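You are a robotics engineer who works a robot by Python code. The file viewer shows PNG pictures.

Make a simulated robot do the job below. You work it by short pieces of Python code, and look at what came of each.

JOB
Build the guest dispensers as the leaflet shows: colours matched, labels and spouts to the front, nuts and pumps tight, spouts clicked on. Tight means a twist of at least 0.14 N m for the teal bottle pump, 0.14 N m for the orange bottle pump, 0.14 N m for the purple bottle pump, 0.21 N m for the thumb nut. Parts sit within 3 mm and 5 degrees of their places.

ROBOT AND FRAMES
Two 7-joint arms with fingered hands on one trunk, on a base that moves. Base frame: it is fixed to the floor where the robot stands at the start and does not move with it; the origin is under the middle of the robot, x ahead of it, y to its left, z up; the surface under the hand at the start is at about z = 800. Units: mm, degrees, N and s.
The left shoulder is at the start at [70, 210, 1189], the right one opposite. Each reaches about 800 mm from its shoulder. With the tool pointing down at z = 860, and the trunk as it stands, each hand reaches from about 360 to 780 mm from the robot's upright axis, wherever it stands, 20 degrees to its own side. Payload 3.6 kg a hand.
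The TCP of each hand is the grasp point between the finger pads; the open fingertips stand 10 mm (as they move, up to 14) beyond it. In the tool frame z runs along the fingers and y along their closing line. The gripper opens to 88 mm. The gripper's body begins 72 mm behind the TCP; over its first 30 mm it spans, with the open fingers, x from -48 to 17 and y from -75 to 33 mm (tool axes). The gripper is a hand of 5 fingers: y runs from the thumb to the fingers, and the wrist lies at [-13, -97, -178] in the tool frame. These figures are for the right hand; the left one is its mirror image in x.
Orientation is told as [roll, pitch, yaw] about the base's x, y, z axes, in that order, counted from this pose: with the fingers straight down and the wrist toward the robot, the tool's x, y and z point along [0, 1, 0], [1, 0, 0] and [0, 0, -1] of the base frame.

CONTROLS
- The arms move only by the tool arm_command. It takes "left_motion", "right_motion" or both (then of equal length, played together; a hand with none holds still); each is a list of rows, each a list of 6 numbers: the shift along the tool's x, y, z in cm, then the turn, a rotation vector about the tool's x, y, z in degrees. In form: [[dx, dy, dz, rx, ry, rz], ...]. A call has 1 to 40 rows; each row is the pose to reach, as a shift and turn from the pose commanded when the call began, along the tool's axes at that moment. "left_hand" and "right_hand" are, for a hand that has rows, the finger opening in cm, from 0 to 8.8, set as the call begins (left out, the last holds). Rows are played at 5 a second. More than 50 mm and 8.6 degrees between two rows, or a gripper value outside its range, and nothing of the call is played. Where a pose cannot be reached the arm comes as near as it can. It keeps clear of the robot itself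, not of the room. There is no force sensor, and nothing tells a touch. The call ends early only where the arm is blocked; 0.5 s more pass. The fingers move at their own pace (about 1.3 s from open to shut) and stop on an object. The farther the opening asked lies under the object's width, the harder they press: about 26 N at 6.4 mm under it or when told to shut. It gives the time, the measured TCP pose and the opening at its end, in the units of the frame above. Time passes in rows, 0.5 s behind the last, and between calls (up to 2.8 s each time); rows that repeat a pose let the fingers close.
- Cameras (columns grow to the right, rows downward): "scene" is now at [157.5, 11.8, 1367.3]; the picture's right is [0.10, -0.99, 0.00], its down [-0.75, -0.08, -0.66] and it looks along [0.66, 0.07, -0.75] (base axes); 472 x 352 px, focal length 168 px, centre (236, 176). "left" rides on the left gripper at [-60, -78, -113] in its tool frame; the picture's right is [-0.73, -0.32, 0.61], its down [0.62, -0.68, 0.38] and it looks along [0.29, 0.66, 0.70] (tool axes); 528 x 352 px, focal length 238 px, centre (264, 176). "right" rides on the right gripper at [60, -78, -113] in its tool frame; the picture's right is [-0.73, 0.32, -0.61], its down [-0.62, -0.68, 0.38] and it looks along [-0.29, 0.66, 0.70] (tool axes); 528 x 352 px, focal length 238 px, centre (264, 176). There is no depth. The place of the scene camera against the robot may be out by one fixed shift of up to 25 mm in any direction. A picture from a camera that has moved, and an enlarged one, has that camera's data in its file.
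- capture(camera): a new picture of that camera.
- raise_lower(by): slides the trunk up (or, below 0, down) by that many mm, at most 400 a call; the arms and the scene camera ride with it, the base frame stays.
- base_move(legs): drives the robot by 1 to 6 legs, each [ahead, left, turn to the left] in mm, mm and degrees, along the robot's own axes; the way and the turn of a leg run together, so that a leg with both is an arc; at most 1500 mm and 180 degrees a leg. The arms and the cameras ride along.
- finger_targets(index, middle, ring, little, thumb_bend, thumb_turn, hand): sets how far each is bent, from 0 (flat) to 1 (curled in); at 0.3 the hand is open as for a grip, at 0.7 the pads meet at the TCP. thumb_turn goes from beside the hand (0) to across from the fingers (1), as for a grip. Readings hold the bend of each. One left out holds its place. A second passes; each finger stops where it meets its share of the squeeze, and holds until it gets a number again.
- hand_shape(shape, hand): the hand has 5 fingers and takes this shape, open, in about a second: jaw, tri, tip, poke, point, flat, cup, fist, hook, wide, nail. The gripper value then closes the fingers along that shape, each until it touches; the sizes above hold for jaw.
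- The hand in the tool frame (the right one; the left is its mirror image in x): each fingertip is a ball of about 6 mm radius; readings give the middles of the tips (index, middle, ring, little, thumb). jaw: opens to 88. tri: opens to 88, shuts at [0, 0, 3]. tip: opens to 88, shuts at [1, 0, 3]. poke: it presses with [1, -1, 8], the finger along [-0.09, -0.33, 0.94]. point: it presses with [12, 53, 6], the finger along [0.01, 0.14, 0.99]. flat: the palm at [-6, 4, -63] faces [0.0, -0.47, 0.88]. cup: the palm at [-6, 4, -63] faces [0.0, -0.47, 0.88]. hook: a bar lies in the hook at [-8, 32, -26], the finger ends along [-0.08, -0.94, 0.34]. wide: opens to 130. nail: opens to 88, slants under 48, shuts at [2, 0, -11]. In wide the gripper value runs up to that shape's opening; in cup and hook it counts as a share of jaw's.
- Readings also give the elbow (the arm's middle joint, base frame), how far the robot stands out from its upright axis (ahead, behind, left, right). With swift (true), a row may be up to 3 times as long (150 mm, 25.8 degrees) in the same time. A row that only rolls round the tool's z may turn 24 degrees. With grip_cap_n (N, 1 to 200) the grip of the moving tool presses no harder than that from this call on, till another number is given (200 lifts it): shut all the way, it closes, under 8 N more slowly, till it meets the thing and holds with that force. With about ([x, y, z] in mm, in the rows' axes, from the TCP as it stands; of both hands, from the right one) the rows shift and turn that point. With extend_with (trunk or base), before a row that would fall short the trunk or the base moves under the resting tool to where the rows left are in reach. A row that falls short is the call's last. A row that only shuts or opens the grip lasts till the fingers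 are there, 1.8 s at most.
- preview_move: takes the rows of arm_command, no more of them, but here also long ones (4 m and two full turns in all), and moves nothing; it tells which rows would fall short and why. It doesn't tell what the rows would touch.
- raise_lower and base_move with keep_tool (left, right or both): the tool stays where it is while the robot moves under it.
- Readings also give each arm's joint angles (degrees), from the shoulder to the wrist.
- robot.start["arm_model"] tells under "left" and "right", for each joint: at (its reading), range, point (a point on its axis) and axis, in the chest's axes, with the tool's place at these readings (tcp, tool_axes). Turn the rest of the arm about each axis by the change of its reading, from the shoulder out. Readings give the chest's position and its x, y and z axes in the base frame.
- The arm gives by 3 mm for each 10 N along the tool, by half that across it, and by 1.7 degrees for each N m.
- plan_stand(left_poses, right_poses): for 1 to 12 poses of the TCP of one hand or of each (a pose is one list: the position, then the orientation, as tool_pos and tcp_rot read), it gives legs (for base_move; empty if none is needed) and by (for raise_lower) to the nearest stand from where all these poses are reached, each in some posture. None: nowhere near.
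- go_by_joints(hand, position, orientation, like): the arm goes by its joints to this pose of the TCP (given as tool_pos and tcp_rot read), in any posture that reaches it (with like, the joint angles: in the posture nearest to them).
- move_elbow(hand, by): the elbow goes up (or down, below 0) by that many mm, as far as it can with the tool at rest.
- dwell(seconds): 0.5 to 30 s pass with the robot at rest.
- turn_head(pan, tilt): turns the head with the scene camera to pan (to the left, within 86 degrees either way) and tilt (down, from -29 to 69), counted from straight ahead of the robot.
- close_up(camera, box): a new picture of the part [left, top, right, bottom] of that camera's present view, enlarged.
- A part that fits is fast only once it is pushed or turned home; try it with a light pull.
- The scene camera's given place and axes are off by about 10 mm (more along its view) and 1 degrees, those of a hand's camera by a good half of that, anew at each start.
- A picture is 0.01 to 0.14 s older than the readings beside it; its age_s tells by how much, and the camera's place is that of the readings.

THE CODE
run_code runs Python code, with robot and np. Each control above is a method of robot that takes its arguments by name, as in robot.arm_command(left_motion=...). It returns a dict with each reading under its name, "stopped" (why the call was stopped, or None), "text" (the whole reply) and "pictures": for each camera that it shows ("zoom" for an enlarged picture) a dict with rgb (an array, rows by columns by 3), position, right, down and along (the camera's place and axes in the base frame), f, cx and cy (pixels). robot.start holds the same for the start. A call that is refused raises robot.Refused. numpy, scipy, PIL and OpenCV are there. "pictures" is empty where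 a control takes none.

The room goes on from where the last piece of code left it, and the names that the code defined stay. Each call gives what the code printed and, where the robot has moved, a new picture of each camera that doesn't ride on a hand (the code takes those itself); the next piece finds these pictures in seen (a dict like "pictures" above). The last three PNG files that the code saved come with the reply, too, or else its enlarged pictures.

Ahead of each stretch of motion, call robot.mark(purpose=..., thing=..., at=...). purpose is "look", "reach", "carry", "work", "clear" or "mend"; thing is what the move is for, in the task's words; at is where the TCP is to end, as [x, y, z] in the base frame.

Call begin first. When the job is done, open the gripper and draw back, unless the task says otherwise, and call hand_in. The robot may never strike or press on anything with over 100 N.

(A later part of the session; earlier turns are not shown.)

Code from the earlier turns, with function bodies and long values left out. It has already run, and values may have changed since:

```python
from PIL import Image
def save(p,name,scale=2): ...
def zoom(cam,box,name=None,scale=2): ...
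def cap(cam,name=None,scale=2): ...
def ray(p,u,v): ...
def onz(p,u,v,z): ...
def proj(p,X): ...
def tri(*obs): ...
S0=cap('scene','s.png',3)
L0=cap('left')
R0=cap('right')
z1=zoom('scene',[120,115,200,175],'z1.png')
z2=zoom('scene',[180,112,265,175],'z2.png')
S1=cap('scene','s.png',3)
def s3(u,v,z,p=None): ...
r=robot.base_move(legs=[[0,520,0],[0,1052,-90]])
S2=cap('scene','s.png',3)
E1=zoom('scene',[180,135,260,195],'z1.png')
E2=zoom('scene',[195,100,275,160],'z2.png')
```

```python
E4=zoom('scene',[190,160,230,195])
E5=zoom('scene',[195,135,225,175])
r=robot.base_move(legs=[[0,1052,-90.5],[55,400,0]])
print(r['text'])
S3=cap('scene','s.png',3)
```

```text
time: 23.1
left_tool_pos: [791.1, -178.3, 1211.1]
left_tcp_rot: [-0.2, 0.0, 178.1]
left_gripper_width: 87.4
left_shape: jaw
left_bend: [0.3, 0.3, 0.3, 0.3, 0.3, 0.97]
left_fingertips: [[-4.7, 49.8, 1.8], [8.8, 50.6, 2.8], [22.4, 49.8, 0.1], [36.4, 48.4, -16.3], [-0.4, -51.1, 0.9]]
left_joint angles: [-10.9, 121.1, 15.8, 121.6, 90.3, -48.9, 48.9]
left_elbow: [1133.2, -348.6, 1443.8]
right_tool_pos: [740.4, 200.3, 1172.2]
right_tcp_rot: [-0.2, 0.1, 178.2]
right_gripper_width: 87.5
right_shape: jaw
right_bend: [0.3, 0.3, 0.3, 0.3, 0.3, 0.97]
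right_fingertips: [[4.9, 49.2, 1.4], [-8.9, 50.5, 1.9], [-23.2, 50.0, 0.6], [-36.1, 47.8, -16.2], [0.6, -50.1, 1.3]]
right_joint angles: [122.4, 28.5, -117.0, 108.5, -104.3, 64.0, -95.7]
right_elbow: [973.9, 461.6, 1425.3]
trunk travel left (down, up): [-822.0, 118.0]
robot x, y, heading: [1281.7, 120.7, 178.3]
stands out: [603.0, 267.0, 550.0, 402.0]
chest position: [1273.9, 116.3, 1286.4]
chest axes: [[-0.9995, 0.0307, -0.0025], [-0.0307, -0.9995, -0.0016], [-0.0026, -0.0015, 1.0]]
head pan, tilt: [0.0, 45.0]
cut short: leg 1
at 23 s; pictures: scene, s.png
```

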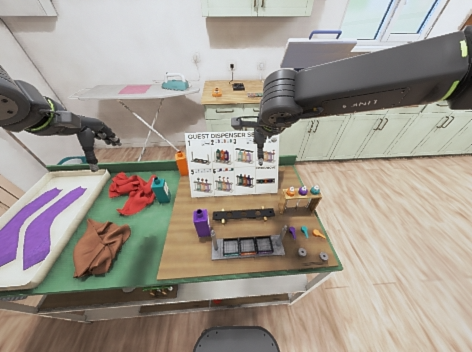

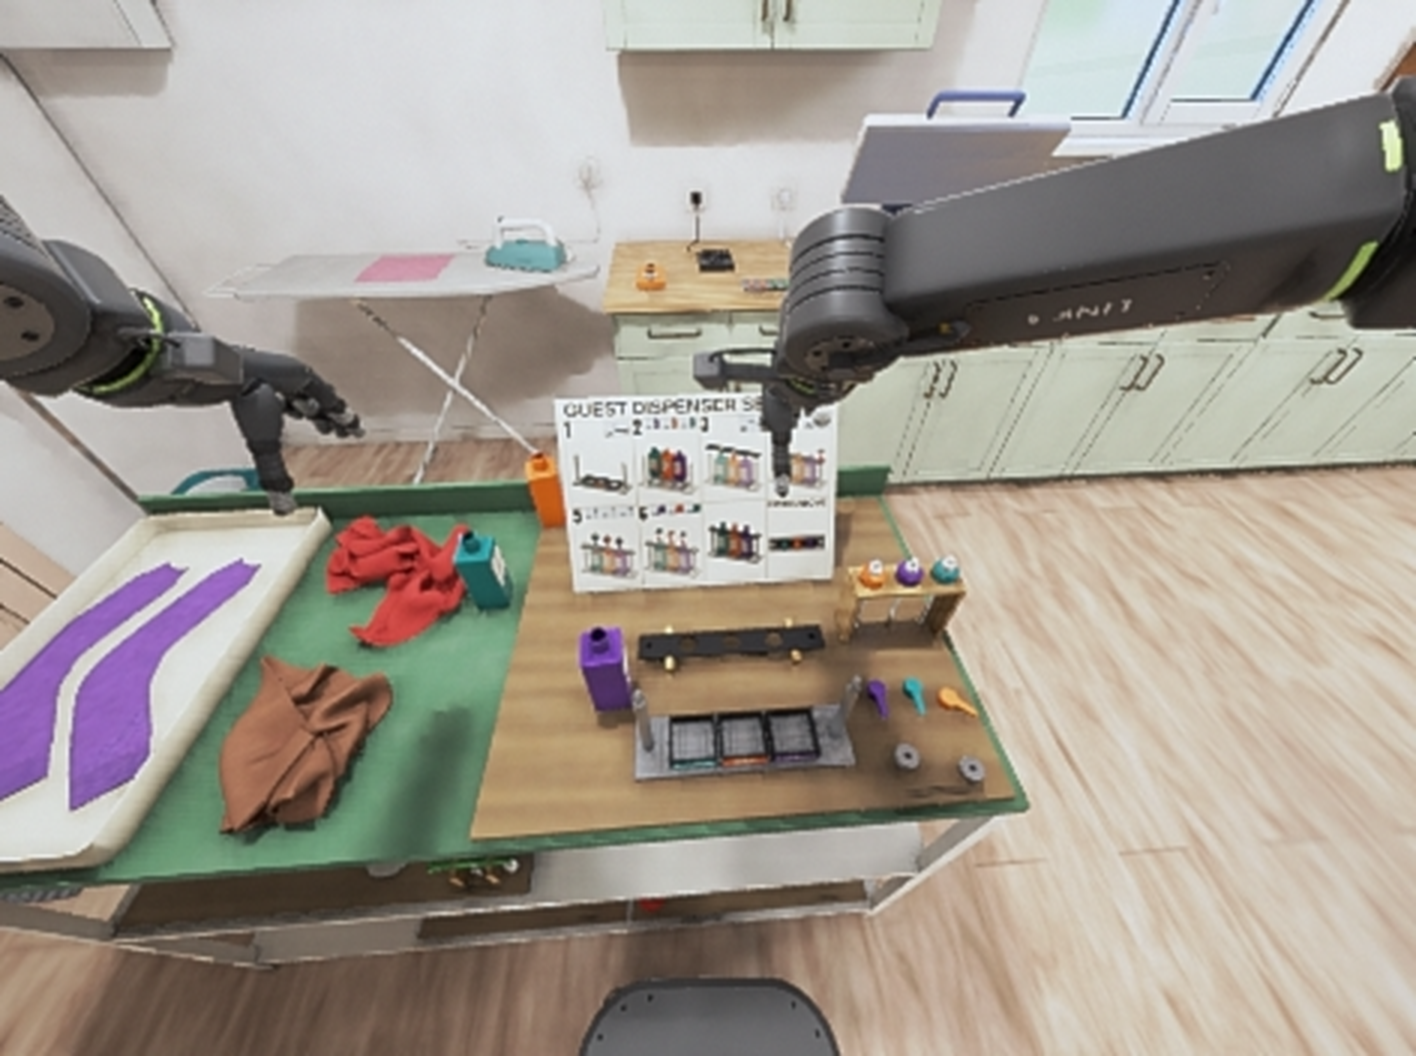

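```python
F1=zoom('scene',[182,130,238,172],'z1.png',2.5)
F2=zoom('scene',[228,128,284,170],'z2.png',2.5)
F3=zoom('scene',[186,160,242,202],'z3.png',2.5)
```

```text
at 23 s; pictures: z1.png, z2.png, z3.png
```

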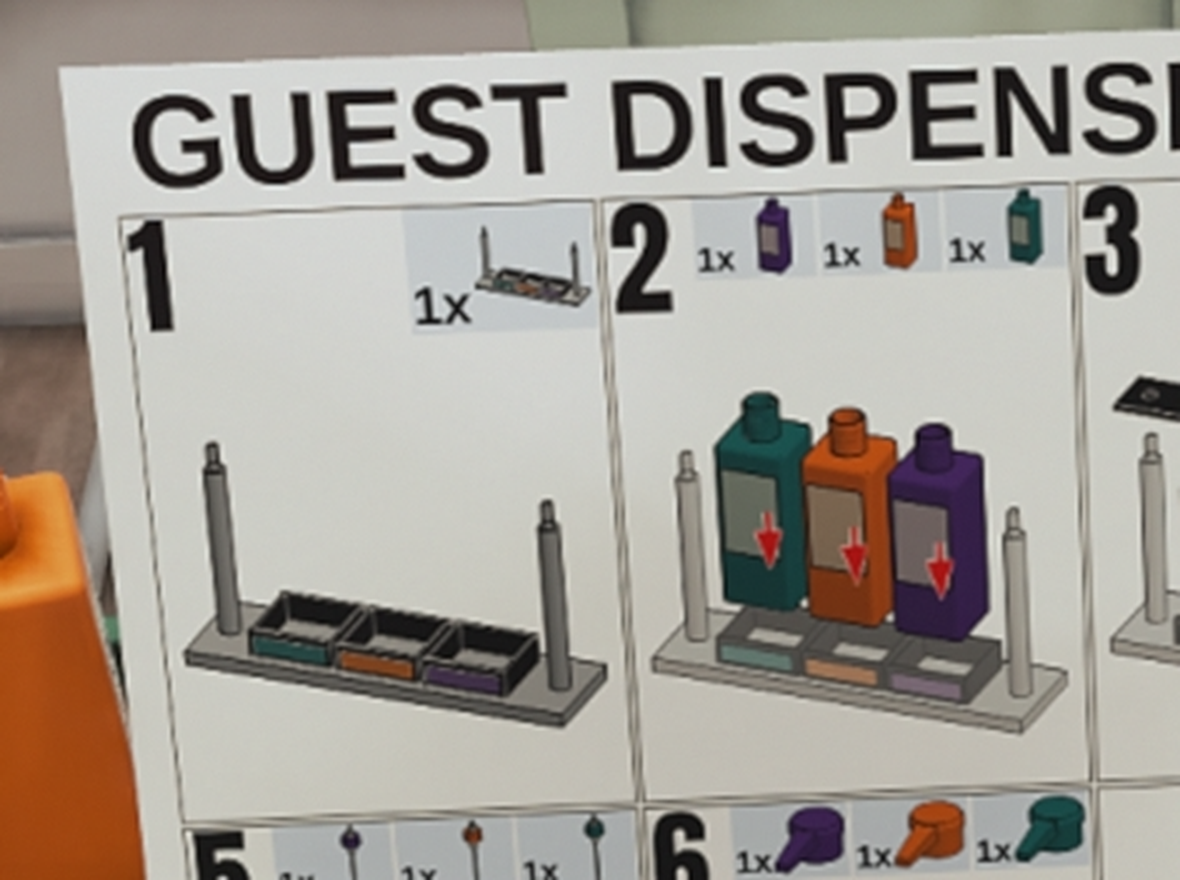

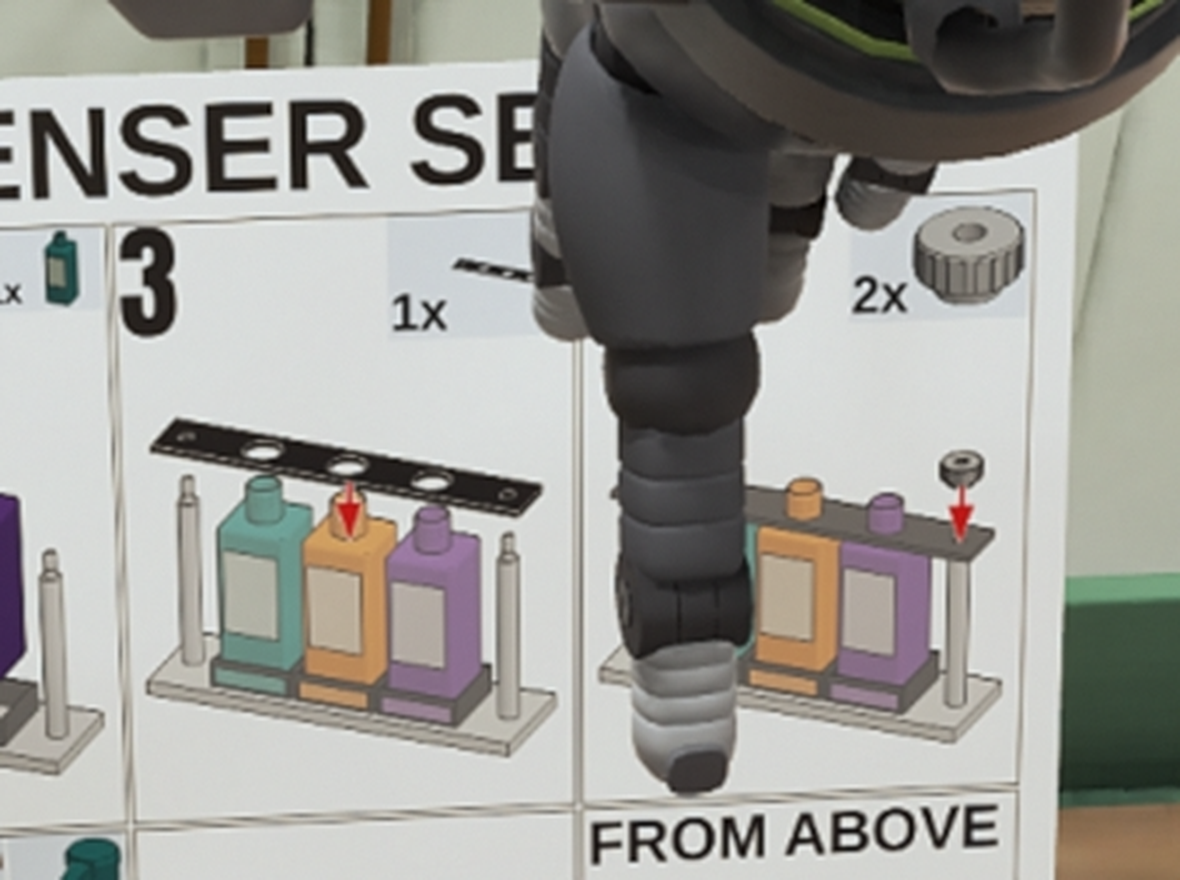

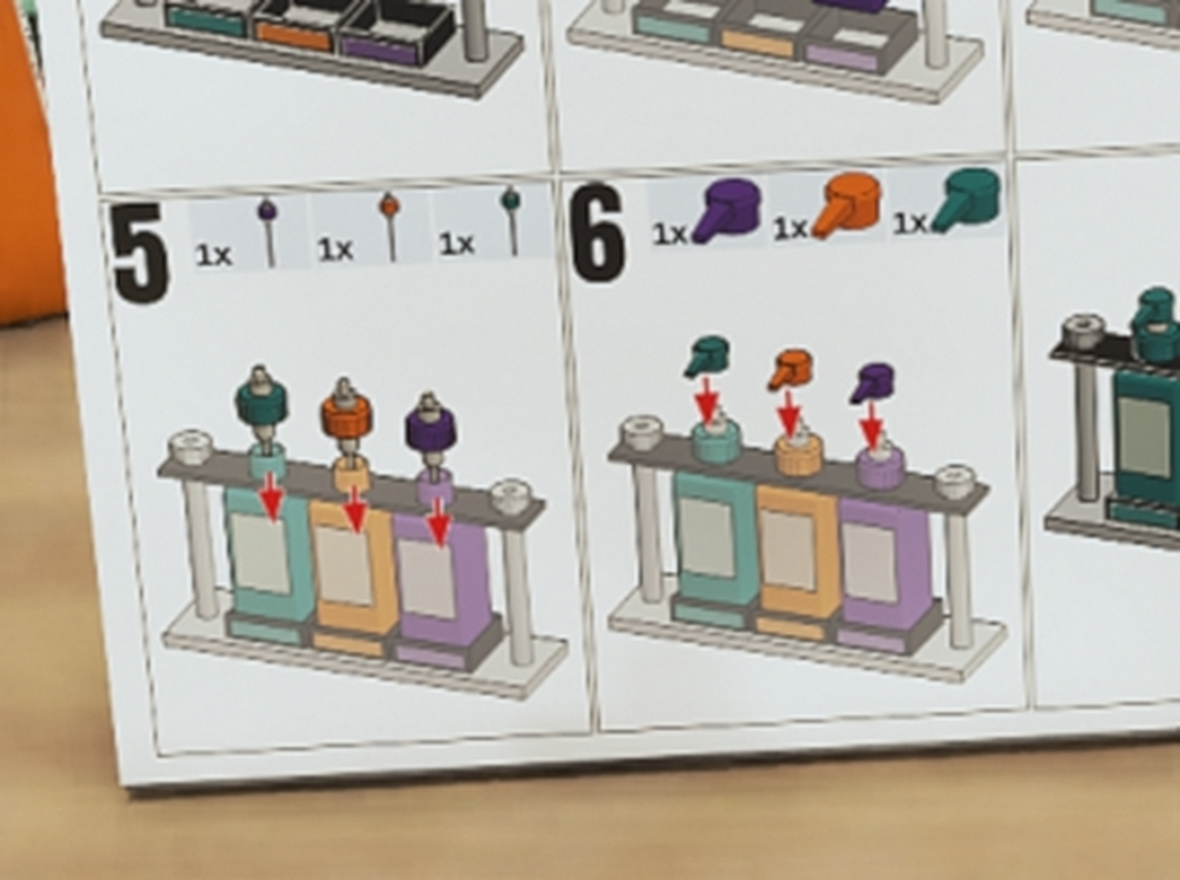

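```python
F4=zoom('scene',[228,158,284,200],'z1.png',2.5)
F5=zoom('scene',[205,212,295,272],'z2.png',2.5)
R3=cap('right','z3.png')
```

```text
at 23 s; pictures: z1.png, z2.png, z3.png
```

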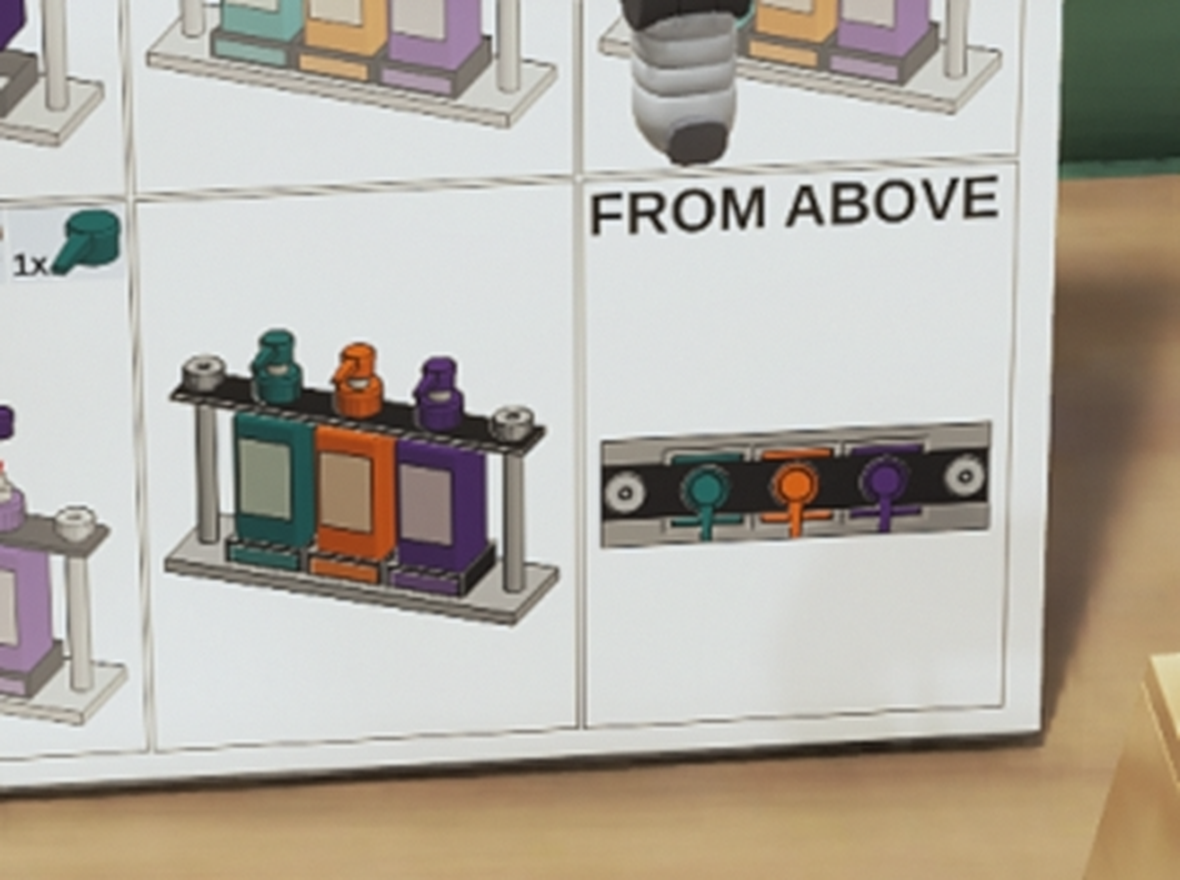

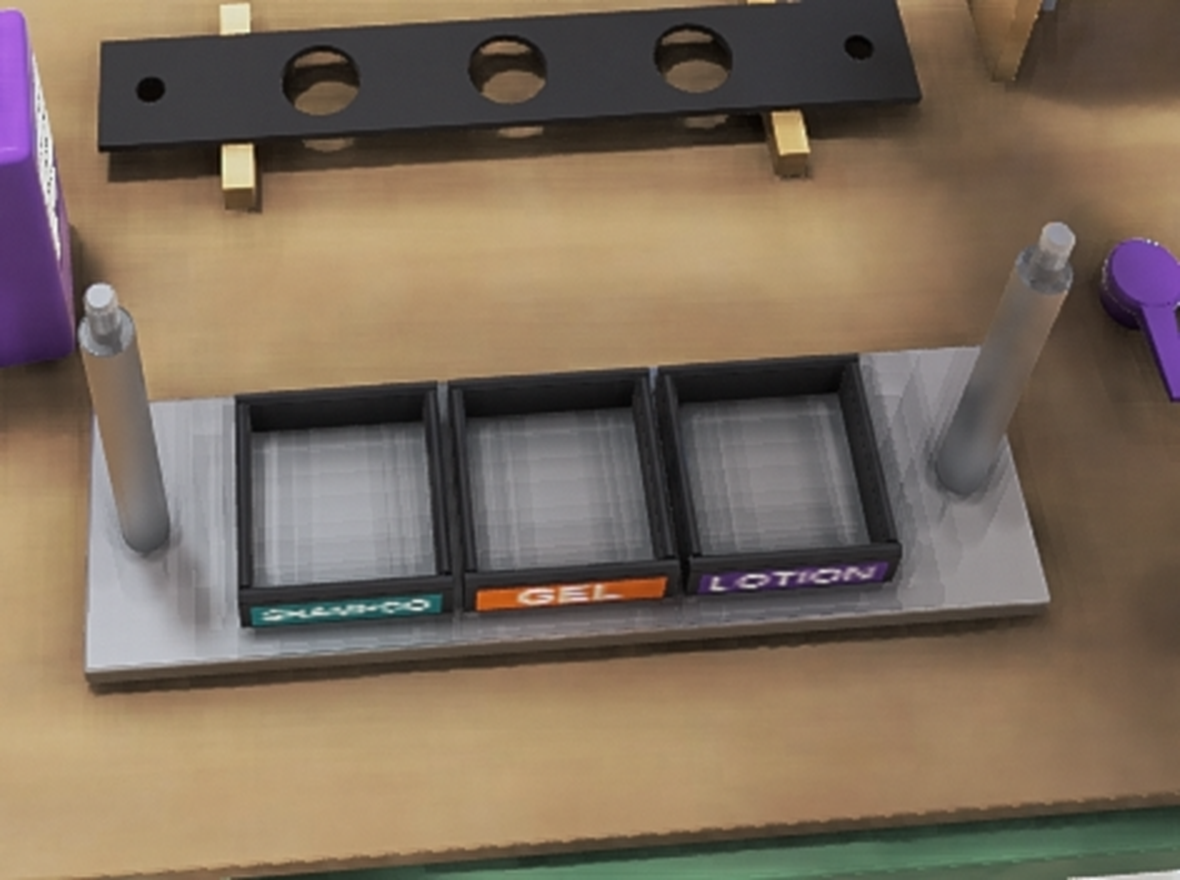

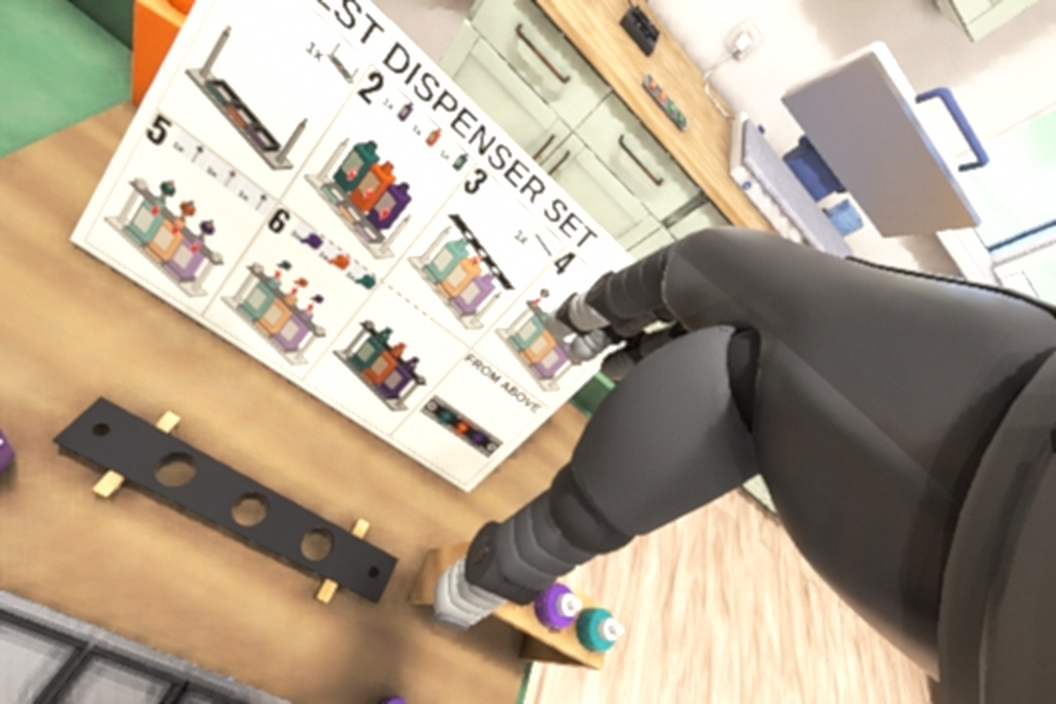

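```python
from PIL import ImageDraw
def grid(p,name,scale=2.5,step=20,pts=None):
    im=Image.fromarray(p['rgb']); im=im.resize((int(im.width*scale),int(im.height*scale)),Image.BICUBIC)
    im.save(name)
G1=zoom('scene',[270,178,335,226],'z1.png',2.5)
G2=zoom('scene',[275,220,345,272],'z2.png',2.5)
L3=cap('left','z3.png')
```

```text
at 23 s; pictures: z1.png, z2.png, z3.png
```

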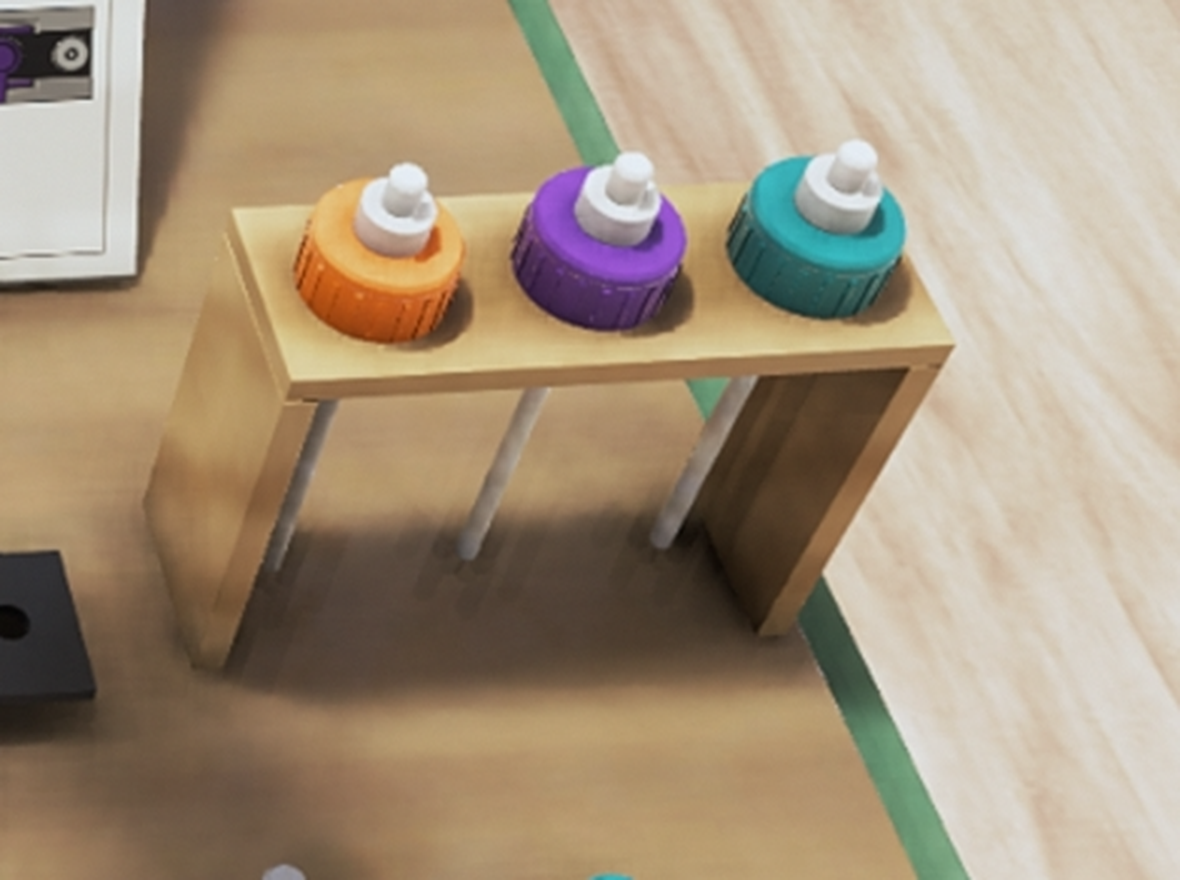

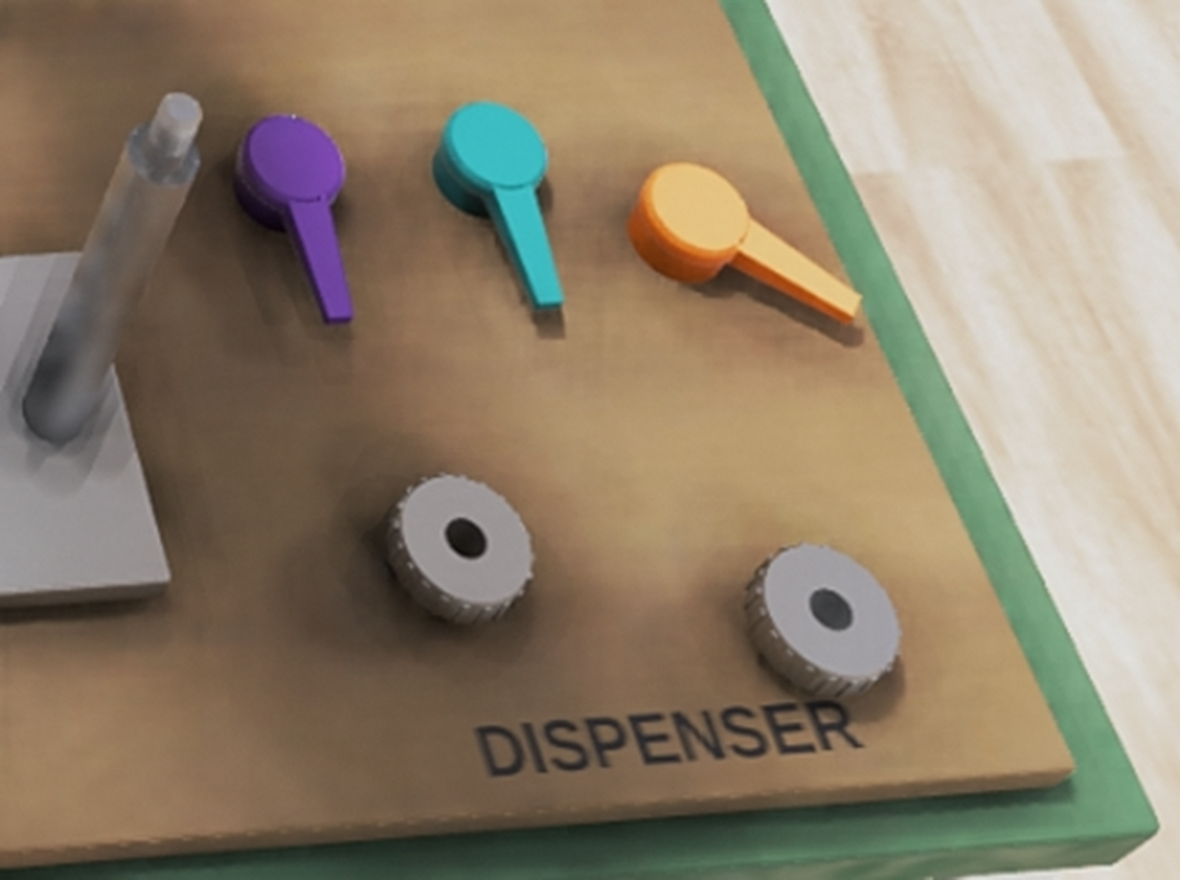

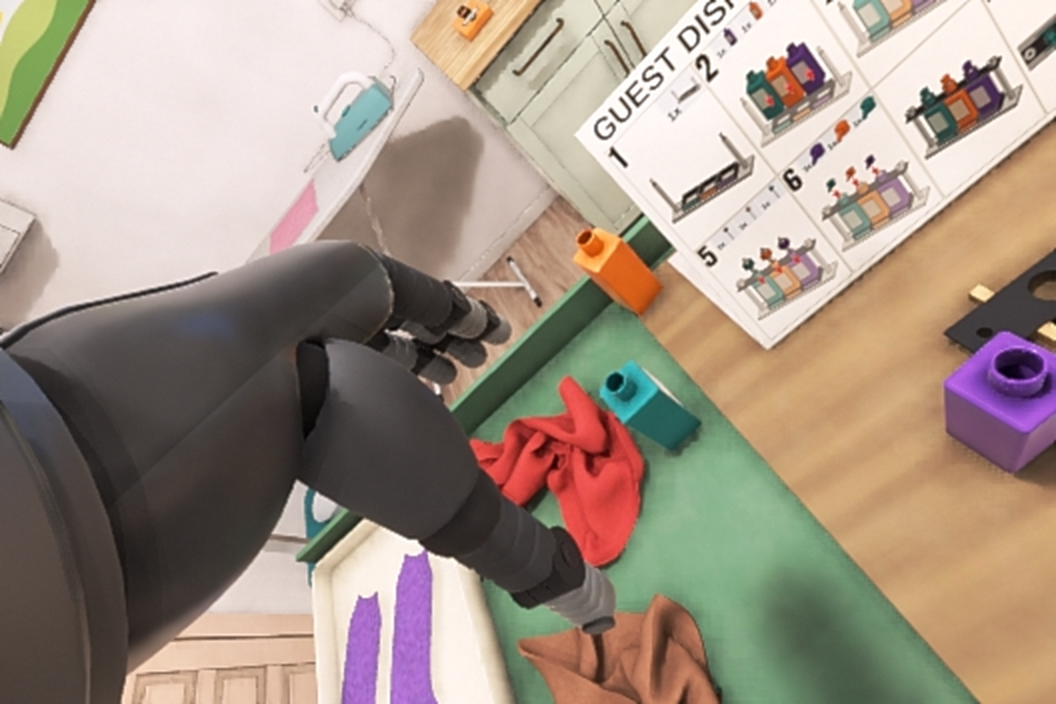

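```python
G3=zoom('scene',[135,145,215,205],'z1.png',2.5)
G4=zoom('scene',[180,198,250,250],'z2.png',2.5)
G5=zoom('right',[0,170,240,330],'z3.png',2.5)
```

```text
at 23 s; pictures: z1.png, z2.png, z3.png
```

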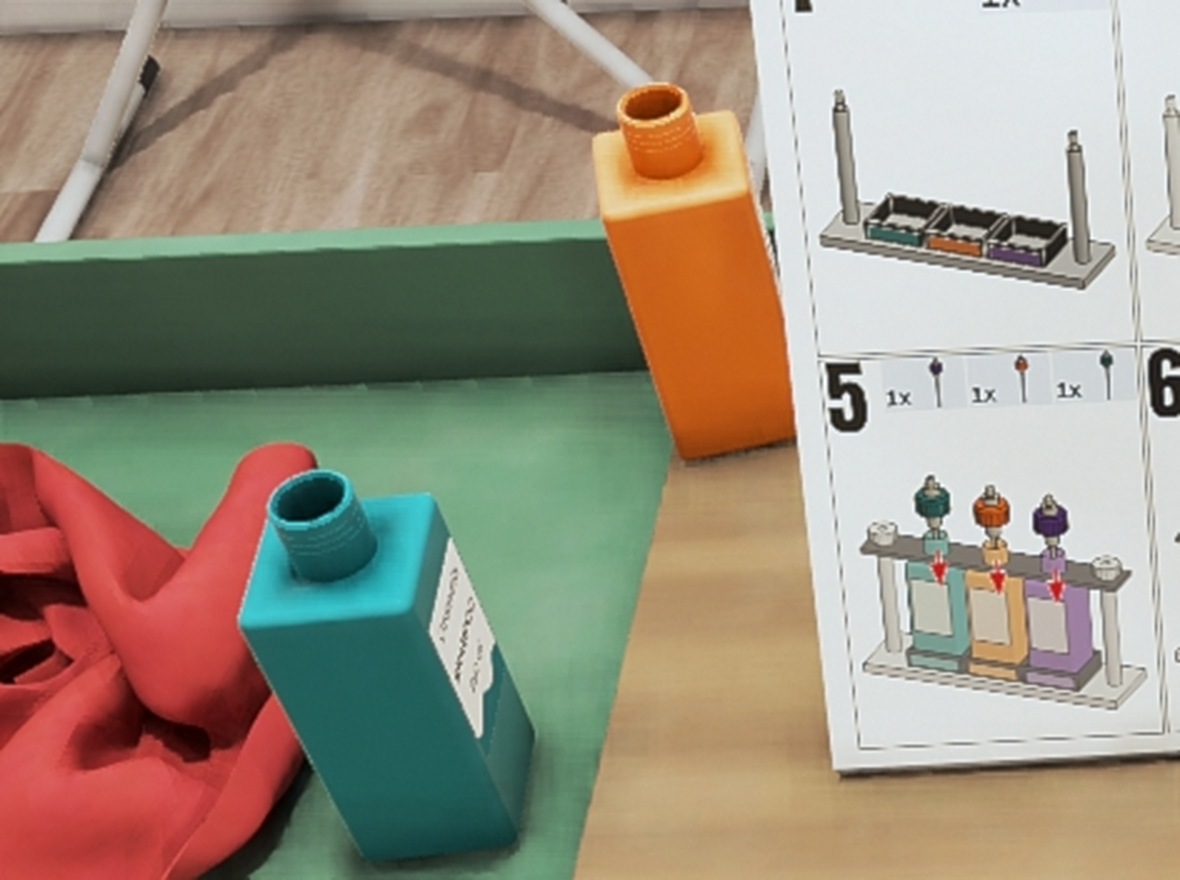

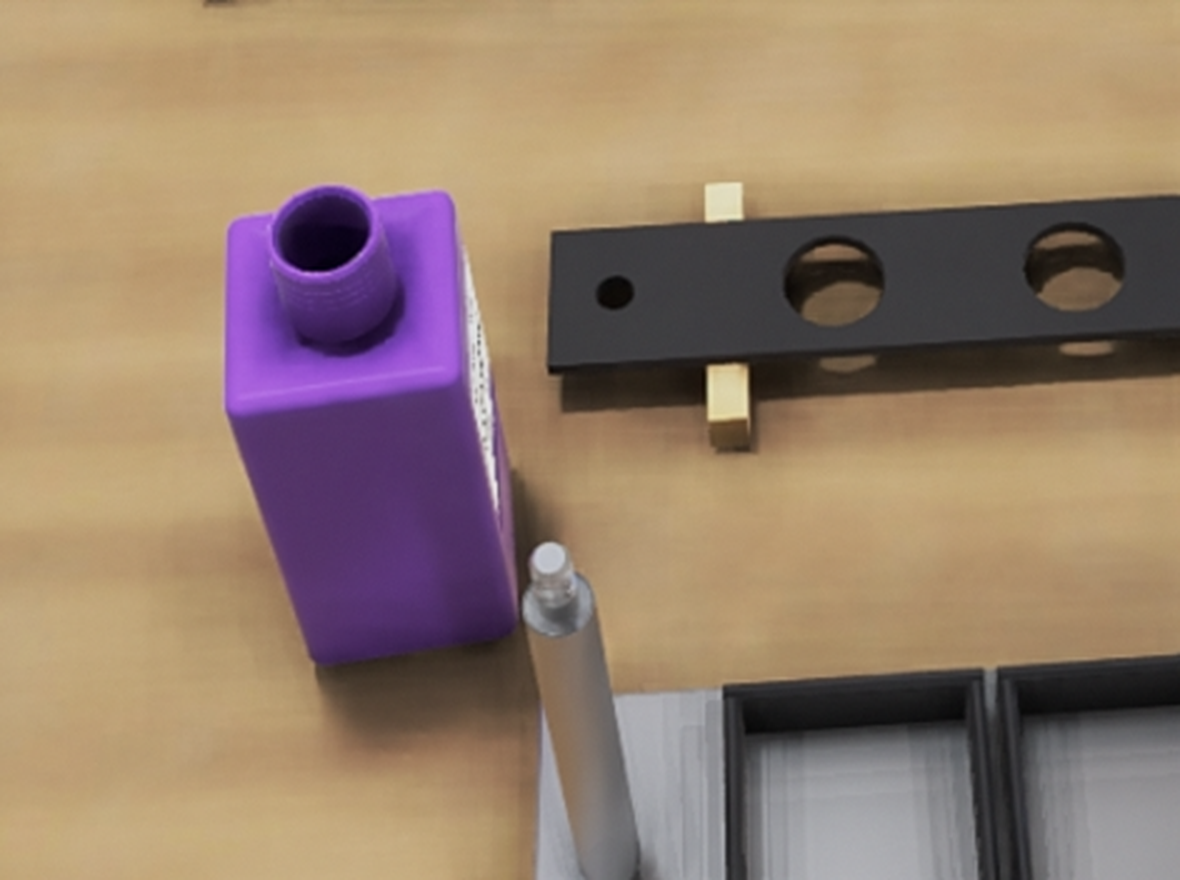

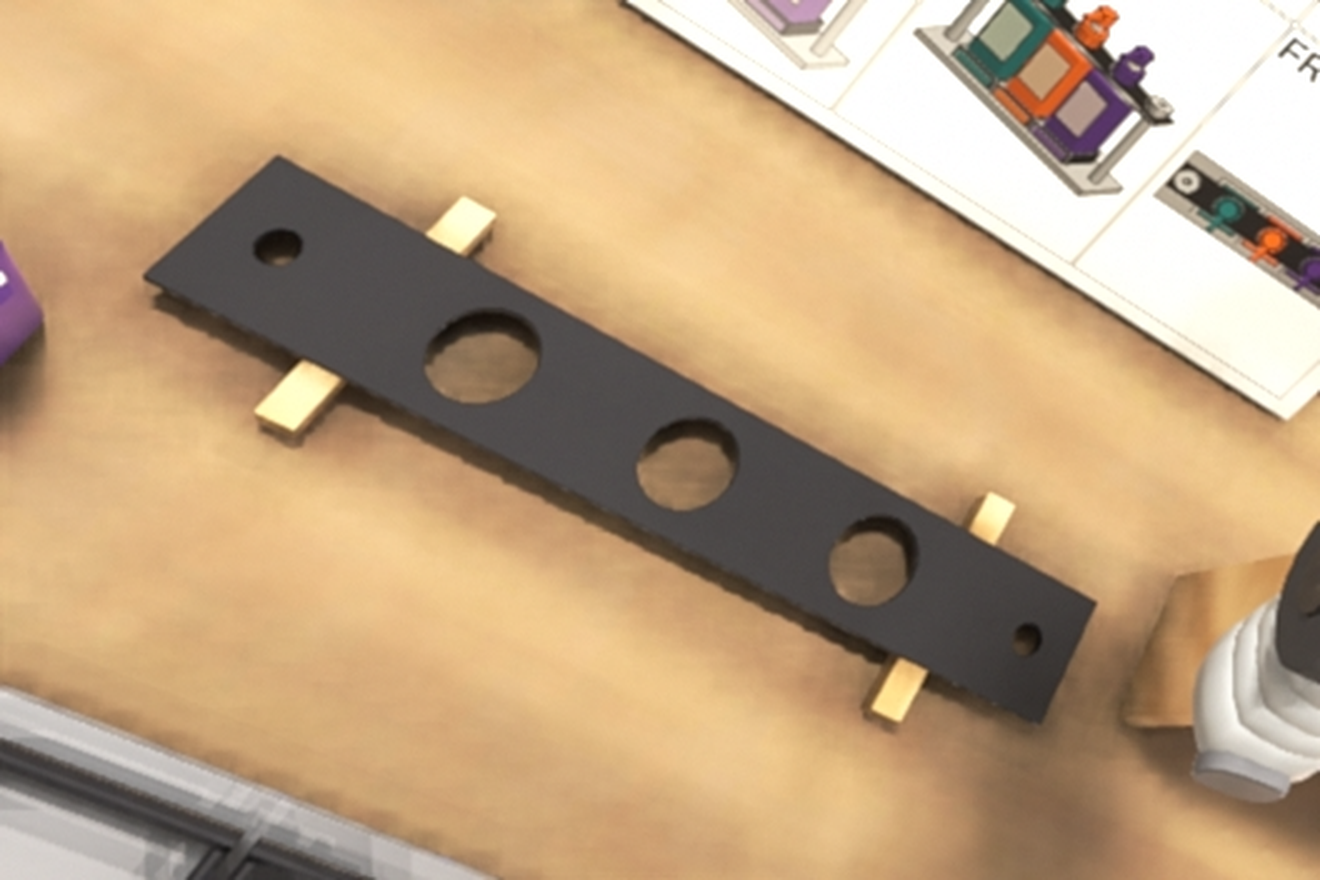

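```python
from scipy.spatial.transform import Rotation as Rot
from scipy.optimize import least_squares
OBS=[]
def add(p,cam,view,s,d,w=1.0):
    for k,(u,v) in d.items(): OBS.append((p,cam,view,k,u/s,v/s,w))
add(z1,'scene','v0',2,dict(PR=(791,31),nA=(694,256),nB=(550,224),hR=(769,524),sp=(657,385),cBR=(801,372),rBR=(108,379),rBL=(537,400),rFL=(582,309),bFR=(485,214)))
add(z2,'scene','v0',2,dict(PR=(79,64),PL=(654,82),hR=(60,531),h3=(196,540),h2=(345,546),h1=(494,552),hL=(631,558),kp=(775,213),cBR=(89,386),cBL=(683,410),cFL=(688,311)))
add(E1,'scene','v2',2,dict(PR=(292,127),nA=(234,474),nB=(166,595),sp=(433,456),st=(427,535),so=(377,606),hL=(610,77),h1=(611,132),h2=(612,200),cFR=(249,386),cBR=(405,384),cBL=(433,74),cFL=(302,76),rFR=(604,490),rBR=(732,488),rBL=(715,247),rFL=(601,248),uo=(659,211),up=(663,288),ut=(667,372)))
add(E2,'scene','v2',2,dict(PL=(165,281),kp=(320,240),kt=(627,106),hL=(433,487),h1=(435,543),h2=(435,610)))
add(F5,'scene','v3',2.5,dict(PL=(100,296),PR=(1058,237),hL=(150,89),h1=(321,80),h2=(507,69),h3=(693,58),hR=(859,47),cFL=(85,671),cFR=(1049,602)))
add(G1,'scene','v3',2.5,dict(uo=(407,175),up=(633,164),ut=(857,152),rBL=(232,209),rFL=(291,383),rFR=(954,344)))
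add(G2,'scene','v3',2.5,dict(PR=(179,111),nA=(466,537),nB=(831,609),sp=(293,158),st=(495,145),so=(697,207),cFR=(169,581),bFR=(1074,769)))
add(G3,'scene','v3',2.5,dict(kt=(311,498),ko=(654,103)))
add(G4,'scene','v3',2.5,dict(kp=(323,229),PL=(550,557),hL=(615,292),h1=(834,281),h2=(1074,267)))
add(G5,'right','r3',2.5,dict(hL=(278,247),h1=(483,356),h2=(688,464),h3=(873,561),hR=(1028,639)))
add(L3,'left','l3',2,dict(kp=(1021,365),kt=(617,381),ko=(586,236),hL=(985,333)))
add(L0,'left','l0',2,dict(hR=(631,311),h3=(674,272),h2=(722,231),h1=(776,182),hL=(828,136),nA=(524,273)))
add(R0,'right','r0',2,dict(hR=(48,25),h3=(125,87),h2=(202,149),h1=(272,204),hL=(331,250),kp=(480,166)))
add(S0,'scene','v0',3,dict(kt=(921,503),ko=(887,621)))
def camR(p):
    M=np.array([p['right'],p['down'],p['along']],float).T
    U,_,Vt=np.linalg.svd(M); return U@Vt
CAL={c:np.zeros(6) for c in ['scene','left','right']}
def corr(p,cal,dv=None):
    R=camR(p); o=np.array(p['position'],float)+R@cal[:3]; R=R@Rot.from_rotvec(np.radians(cal[3:6])).as_matrix()
    if dv is not None:
        o=o+dv[:3]; R=Rot.from_rotvec(np.radians(dv[3:6])).as_matrix()@R
    q=dict(p); q.update(position=o,right=R[:,0],down=R[:,1],along=R[:,2]); return q
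def BA(OBS,vsig=(0.7,0.1),known={},verbose=True):
    names=sorted({o[3] for o in OBS if o[3] not in known}); views=sorted({o[2] for o in OBS}); cams=['scene','left','right']
    X0=[]
    for n in names:
        ob=[(corr(o[0],CAL[o[1]]),o[4],o[5]) for o in OBS if o[3]==n]
        X0.append(tri(*ob)[0])
    x0=np.r_[np.concatenate([CAL[c] for c in cams]),np.zeros(6*len(views)),np.ravel(X0)]
    def un(x):
        return {c:x[6*i:6*i+6] for i,c in enumerate(cams)},{v:x[18+6*i:24+6*i] for i,v in enumerate(views)},{**known,**{n:x[18+6*len(views)+3*i:][:3] for i,n in enumerate(names)}}
    def res(x):
        cal,dv,P=un(x); out=[]; cache={}
        for p,c,v,n,u,vv,w in OBS:
            if id(p) not in cache: cache[id(p)]=corr(p,cal[c],dv[v])
            out+=list((proj(cache[id(p)],P[n])-[u,vv])*w/0.7)
        for c in cams:
            s=[15,15,15,1,1,1] if c=='scene' else [5,5,7,.7,.7,.7]
            out+=list(cal[c]/s)
        for v in views: out+=list(dv[v]/([vsig[0]]*3+[vsig[1]]*3))
        return np.array(out)
    s=least_squares(res,x0,loss='soft_l1',f_scale=2)
    cal,dv,P=un(s.x); rr=res(s.x)[:2*len(OBS)].reshape(-1,2)*0.7
    if verbose:
        print('rms',np.sqrt((rr**2).mean()))
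        for o,e in zip(OBS,rr):
            if np.hypot(*e)>1.6: print('  out',o[2],o[3],e)
        for c in cams: print(c,np.round(cal[c],2).tolist())
        for v in views: print(v,np.round(dv[v],2).tolist())
    return cal,dv,P
cal,dv,P=BA(OBS)
for n in P: print(n,P[n])
```

```text
rms 0.3926544267552143
  out v2 PL [-0.1 -2. ]
  out l0 nA [-2.1  0.4]
scene [10.25, -6.47, 14.39, 0.16, -0.39, -0.42]
left [0.94, -6.89, -8.17, -0.66, -0.5, -0.38]
right [3.75, 7.78, -3.28, 1.89, -0.31, -1.24]
l0 [-0.7, 0.07, -0.18, 0.04, 0.11, -0.01]
l3 [-0.72, 0.19, 0.27, 0.04, 0.11, 0.02]
r0 [-1.25, 0.31, -0.21, 0.06, 0.19, 0.11]
r3 [-1.05, 0.46, 0.23, 0.07, 0.2, -0.07]
v0 [7.76, -0.53, -0.17, -0.23, -0.31, -0.13]
v2 [0.27, -0.1, -0.21, -0.03, -0.28, 0.08]
v3 [12.86, -0.41, 0.28, -0.0, -0.4, 0.05]
PL [863.1  63.7 970.2]
PR [851.8 297.  969.4]
bFR [926.7 501.3 820.3]
cBL [829.1  44.8 832.2]
cBR [814.9 311.2 832. ]
cFL [902.7  49.2 832.3]
cFR [889.3 315.5 832.2]
h1 [723.5 112.2 838.8]
h2 [720.4 173.4 838.4]
h3 [717.2 234.8 838. ]
hL [726.2  56.7 838.8]
hR [714.1 290.6 839.1]
ko [ 439.7 -134.6  959.8]
kp [787.1  10.3 964.2]
kt [ 613.5 -198.1  950. ]
nA [883.4 380.3 837.2]
nB [899.6 453.9 837. ]
rBL [666.9 334.8 934.6]
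rBR [659.9 482.8 935.4]
rFL [716.3 337.2 935.2]
rFR [708.7 484.6 935.1]
so [808.8 458.  836.3]
sp [794.6 365.8 836.1]
st [792.1 415.4 835.8]
uo [690.4 359.7 973. ]
up [687.8 409.2 972.6]
ut [685.2 458.6 972.5]
at 23 s; pictures: none, as the robot has not moved
```

```python
CAL['scene']=np.zeros(9); CAL['left']=np.zeros(6); CAL['right']=np.zeros(6)
def corr(p,cal,dv=None):
    R=camR(p); o=np.array(p['position'],float)+R@cal[:3]; R=R@Rot.from_rotvec(np.radians(cal[3:6])).as_matrix()
    if len(cal)>6: o=o+cal[6:9]
    if dv is not None:
        o=o+dv[:3]; R=Rot.from_rotvec(np.radians(dv[3:6])).as_matrix()@R
    q=dict(p); q.update(position=o,right=R[:,0],down=R[:,1],along=R[:,2]); return q
def BA(OBS,vsig=(0.7,0.1),known={},verbose=True,thr=1.6):
    names=sorted({o[3] for o in OBS if o[3] not in known}); views=sorted({o[2] for o in OBS}); cams=['scene','left','right']
    X0=[]
    for n in names:
        ob=[(corr(o[0],CAL[o[1]]),o[4],o[5]) for o in OBS if o[3]==n]
        X0.append(tri(*ob)[0])
    x0=np.r_[np.concatenate([CAL[c] for c in cams]),np.zeros(6*len(views)),np.ravel(X0)]
    N=21
    def un(x):
        return {'scene':x[:9],'left':x[9:15],'right':x[15:21]},{v:x[N+6*i:N+6+6*i] for i,v in enumerate(views)},{**known,**{n:x[N+6*len(views)+3*i:][:3] for i,n in enumerate(names)}}
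    def res(x):
        cal,dv,P=un(x); out=[]; cache={}
        for p,c,v,n,u,vv,w in OBS:
            if id(p) not in cache: cache[id(p)]=corr(p,cal[c],dv[v])
            e=(proj(cache[id(p)],P[n])-[u,vv])*w/0.7
            out+=list(e/(1+(e@e)/4)**0.25)
        for c in cams:
            s=[8,8,12,1,1,1,12,12,12] if c=='scene' else [5,5,7,.7,.7,.7]
            out+=list(cal[c]/s)
        for v in views: out+=list(dv[v]/([vsig[0]]*3+[vsig[1]]*3))
        return np.array(out)
    s=least_squares(res,x0)
    cal,dv,P=un(s.x); rr=res(s.x)[:2*len(OBS)].reshape(-1,2)*0.7
    if verbose:
        print('rms',np.sqrt((rr**2).mean()),'cost',s.cost)
        for o,e in zip(OBS,rr):
            if np.hypot(*e)>thr: print('  out',o[2],o[3],e)
        sd=np.sqrt(np.diag(np.linalg.inv(s.jac.T@s.jac)))
        for c in cams: print(c,np.round(cal[c],2).tolist())
        print('sd',np.round(sd[:21],2).tolist(), sd[-3:])
        for v in views: print(v,np.round(dv[v],2).tolist())
    return cal,dv,P
cal,dv,P=BA(OBS)
for n in P: print(n,P[n])
```

```text
rms 0.2957462120438475 cost 22.316079033845273
scene [0.92, -0.21, 7.78, 0.25, 0.49, 0.45, 19.57, -2.38, -5.79]
left [-0.3, 0.45, -5.49, 0.22, -0.32, 0.46]
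right [0.87, 4.94, -1.16, 0.33, -0.4, -0.47]
sd [2.13, 5.31, 6.07, 0.09, 0.15, 0.15, 1.18, 1.17, 7.92, 3.32, 3.09, 3.48, 0.32, 0.31, 0.28, 3.31, 2.83, 3.97, 0.34, 0.41, 0.23] [1.5 1.7 4.5]
l0 [0.08, -0.09, 0.07, 0.01, -0.03, -0.01]
l3 [0.12, -0.09, -0.04, -0.0, -0.02, 0.01]
r0 [-0.17, 0.06, 0.03, 0.02, 0.02, 0.03]
r3 [-0.09, 0.13, -0.05, 0.02, 0.01, -0.01]
v0 [0.05, -0.07, 0.28, -0.04, -0.02, -0.03]
v2 [0.07, 0.06, -0.0, -0.01, -0.05, 0.01]
v3 [-0.05, 0.01, -0.3, 0.02, -0.03, 0.01]
PL [870.3  57.4 960.6]
PR [864.  293.4 959.8]
bFR [943.3 498.  809.3]
cBL [834.3  39.7 822.2]
cBR [826.1 308.5 821.8]
cFL [909.   42.2 821.7]
cFR [901.5 311.1 821.5]
h1 [729.2 109.6 829. ]
h2 [727.5 171.5 828.7]
h3 [725.7 233.6 828.3]
hL [730.6  53.4 829.1]
hR [724.  289.9 829.4]
ko [ 438.  -133.4  953.7]
kp [791.9   5.2 954.9]
kt [ 611.6 -201.7  941.9]
nA [897.  376.8 826.7]
nB [915.  450.7 826.4]
rBL [677.8 335.6 925.9]
rBR [674.2 485.  926.3]
rFL [727.7 337.  926.2]
rFR [723.3 486.4 926.4]
so [823.4 456.9 826.3]
sp [807.  364.1 826.1]
st [805.5 414.3 825.8]
uo [702.1 360.6 964.6]
up [700.7 410.7 964.3]
ut [699.2 460.8 964.3]
at 23 s; pictures: none, as the robot has not moved
```

```python
CAL=cal
RZ0=np.array([[0,1,0],[1,0,0],[0,0,-1.]]).T
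def rpy2R(a): return Rot.from_euler('xyz',a,degrees=True).as_matrix()@RZ0
def R2rpy(R): return Rot.from_matrix(R@RZ0.T).as_euler('xyz',degrees=True)
def pose(r,h): return np.array(r[h+'_tool_pos'],float), rpy2R(r[h+'_tcp_rot'])
ST=r
for h,p,off in [('right',R3,[60,-78,-113]),('left',L3,[-60,-78,-113])]:
    t,R=pose(ST,h); print(t+R@off,p['position'], R.T@(p['position']-t), np.round(R.T@camR(p),4).tolist())
def tips(r,h):
    t,R=pose(r,h); return t+np.array(r[h+'_fingertips'])@R.T
def C(p,c): return corr(p,CAL[c])
def show(p,c,name,scale=2.5,balls=[],lines=[],pts=[]):
    q=C(p,c)
    im=Image.fromarray(p['rgb']); im=im.resize((int(im.width*scale),int(im.height*scale)),Image.BICUBIC); d=ImageDraw.Draw(im)
    for X,rad in balls:
        v=np.array(X)-q['position']; v/=np.linalg.norm(v); a=np.cross(v,[0.3,0.1,1]);a/=np.linalg.norm(a);b=np.cross(v,a)
        d.line([tuple(proj(q,X+rad*(a*np.cos(t)+b*np.sin(t)))*scale) for t in np.linspace(0,2*np.pi,40)],fill=(255,0,0),width=1)
    for L in lines: d.line([tuple(proj(q,X)*scale) for X in L],fill=(0,255,0),width=1)
    for X in pts:
        u,v=proj(q,X)*scale; d.line([u-6,v,u+6,v],fill=(255,0,0)); d.line([u,v-6,u,v+6],fill=(255,0,0))
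    im.save(name); return im
def zat(c,X,half,base=None):
    # zoom around world point X; half = half width in px
    b=base or cap(c); u,v=proj(C(b,c),X); H,W=b['rgb'].shape[:2]; hh=half*H/W
    u=min(max(u,half),W-half); v=min(max(v,hh),H-hh)
    return zoom(c,[int(round(u-half)),int(round(v-hh)),int(round(u+half)),int(round(v+hh))])
def side(ims,name):
    W=sum(i.width for i in ims);H=max(i.height for i in ims); o=Image.new('RGB',(W,H));x=0
    for i in ims: o.paste(i,(x,0)); x+=i.width
    o.save(name)
T1=zat('scene',tips(ST,'right')[4],20,S3); T2=zat('scene',tips(ST,'left')[[0,4]].mean(0),30,S3)
side([show(T1,'scene','t.png',1.6,balls=[(x,6) for x in tips(ST,'right')]),show(T2,'scene','t.png',1.6,balls=[(x,6) for x in tips(ST,'left')])],'z1.png')
T3=zat('right',tips(ST,'right')[[0,4]].mean(0),150,R3); show(T3,'right','z2.png',balls=[(x,6) for x in tips(ST,'right')])
T4=zat('left',tips(ST,'left')[[0,4]].mean(0),150,L3); show(T4,'left','z3.png',balls=[(x,6) for x in tips(ST,'left')])
```

```text
[ 816.3  137.5 1285.1] [ 815.3  138.  1285.1] [  59.5  -77.  -113. ] [[-0.7265, -0.6235, -0.2889], [0.3241, -0.6816, 0.656], [-0.606, 0.3829, 0.6972]]
[ 871.  -121.3 1324.3] [ 868.6 -120.3 1323.5] [ -60.9  -75.5 -112.2] [[-0.7263, 0.6221, 0.2925], [-0.3221, -0.6839, 0.6546], [0.6072, 0.3812, 0.6971]]
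at 23 s; pictures: z1.png, z2.png, z3.png
```

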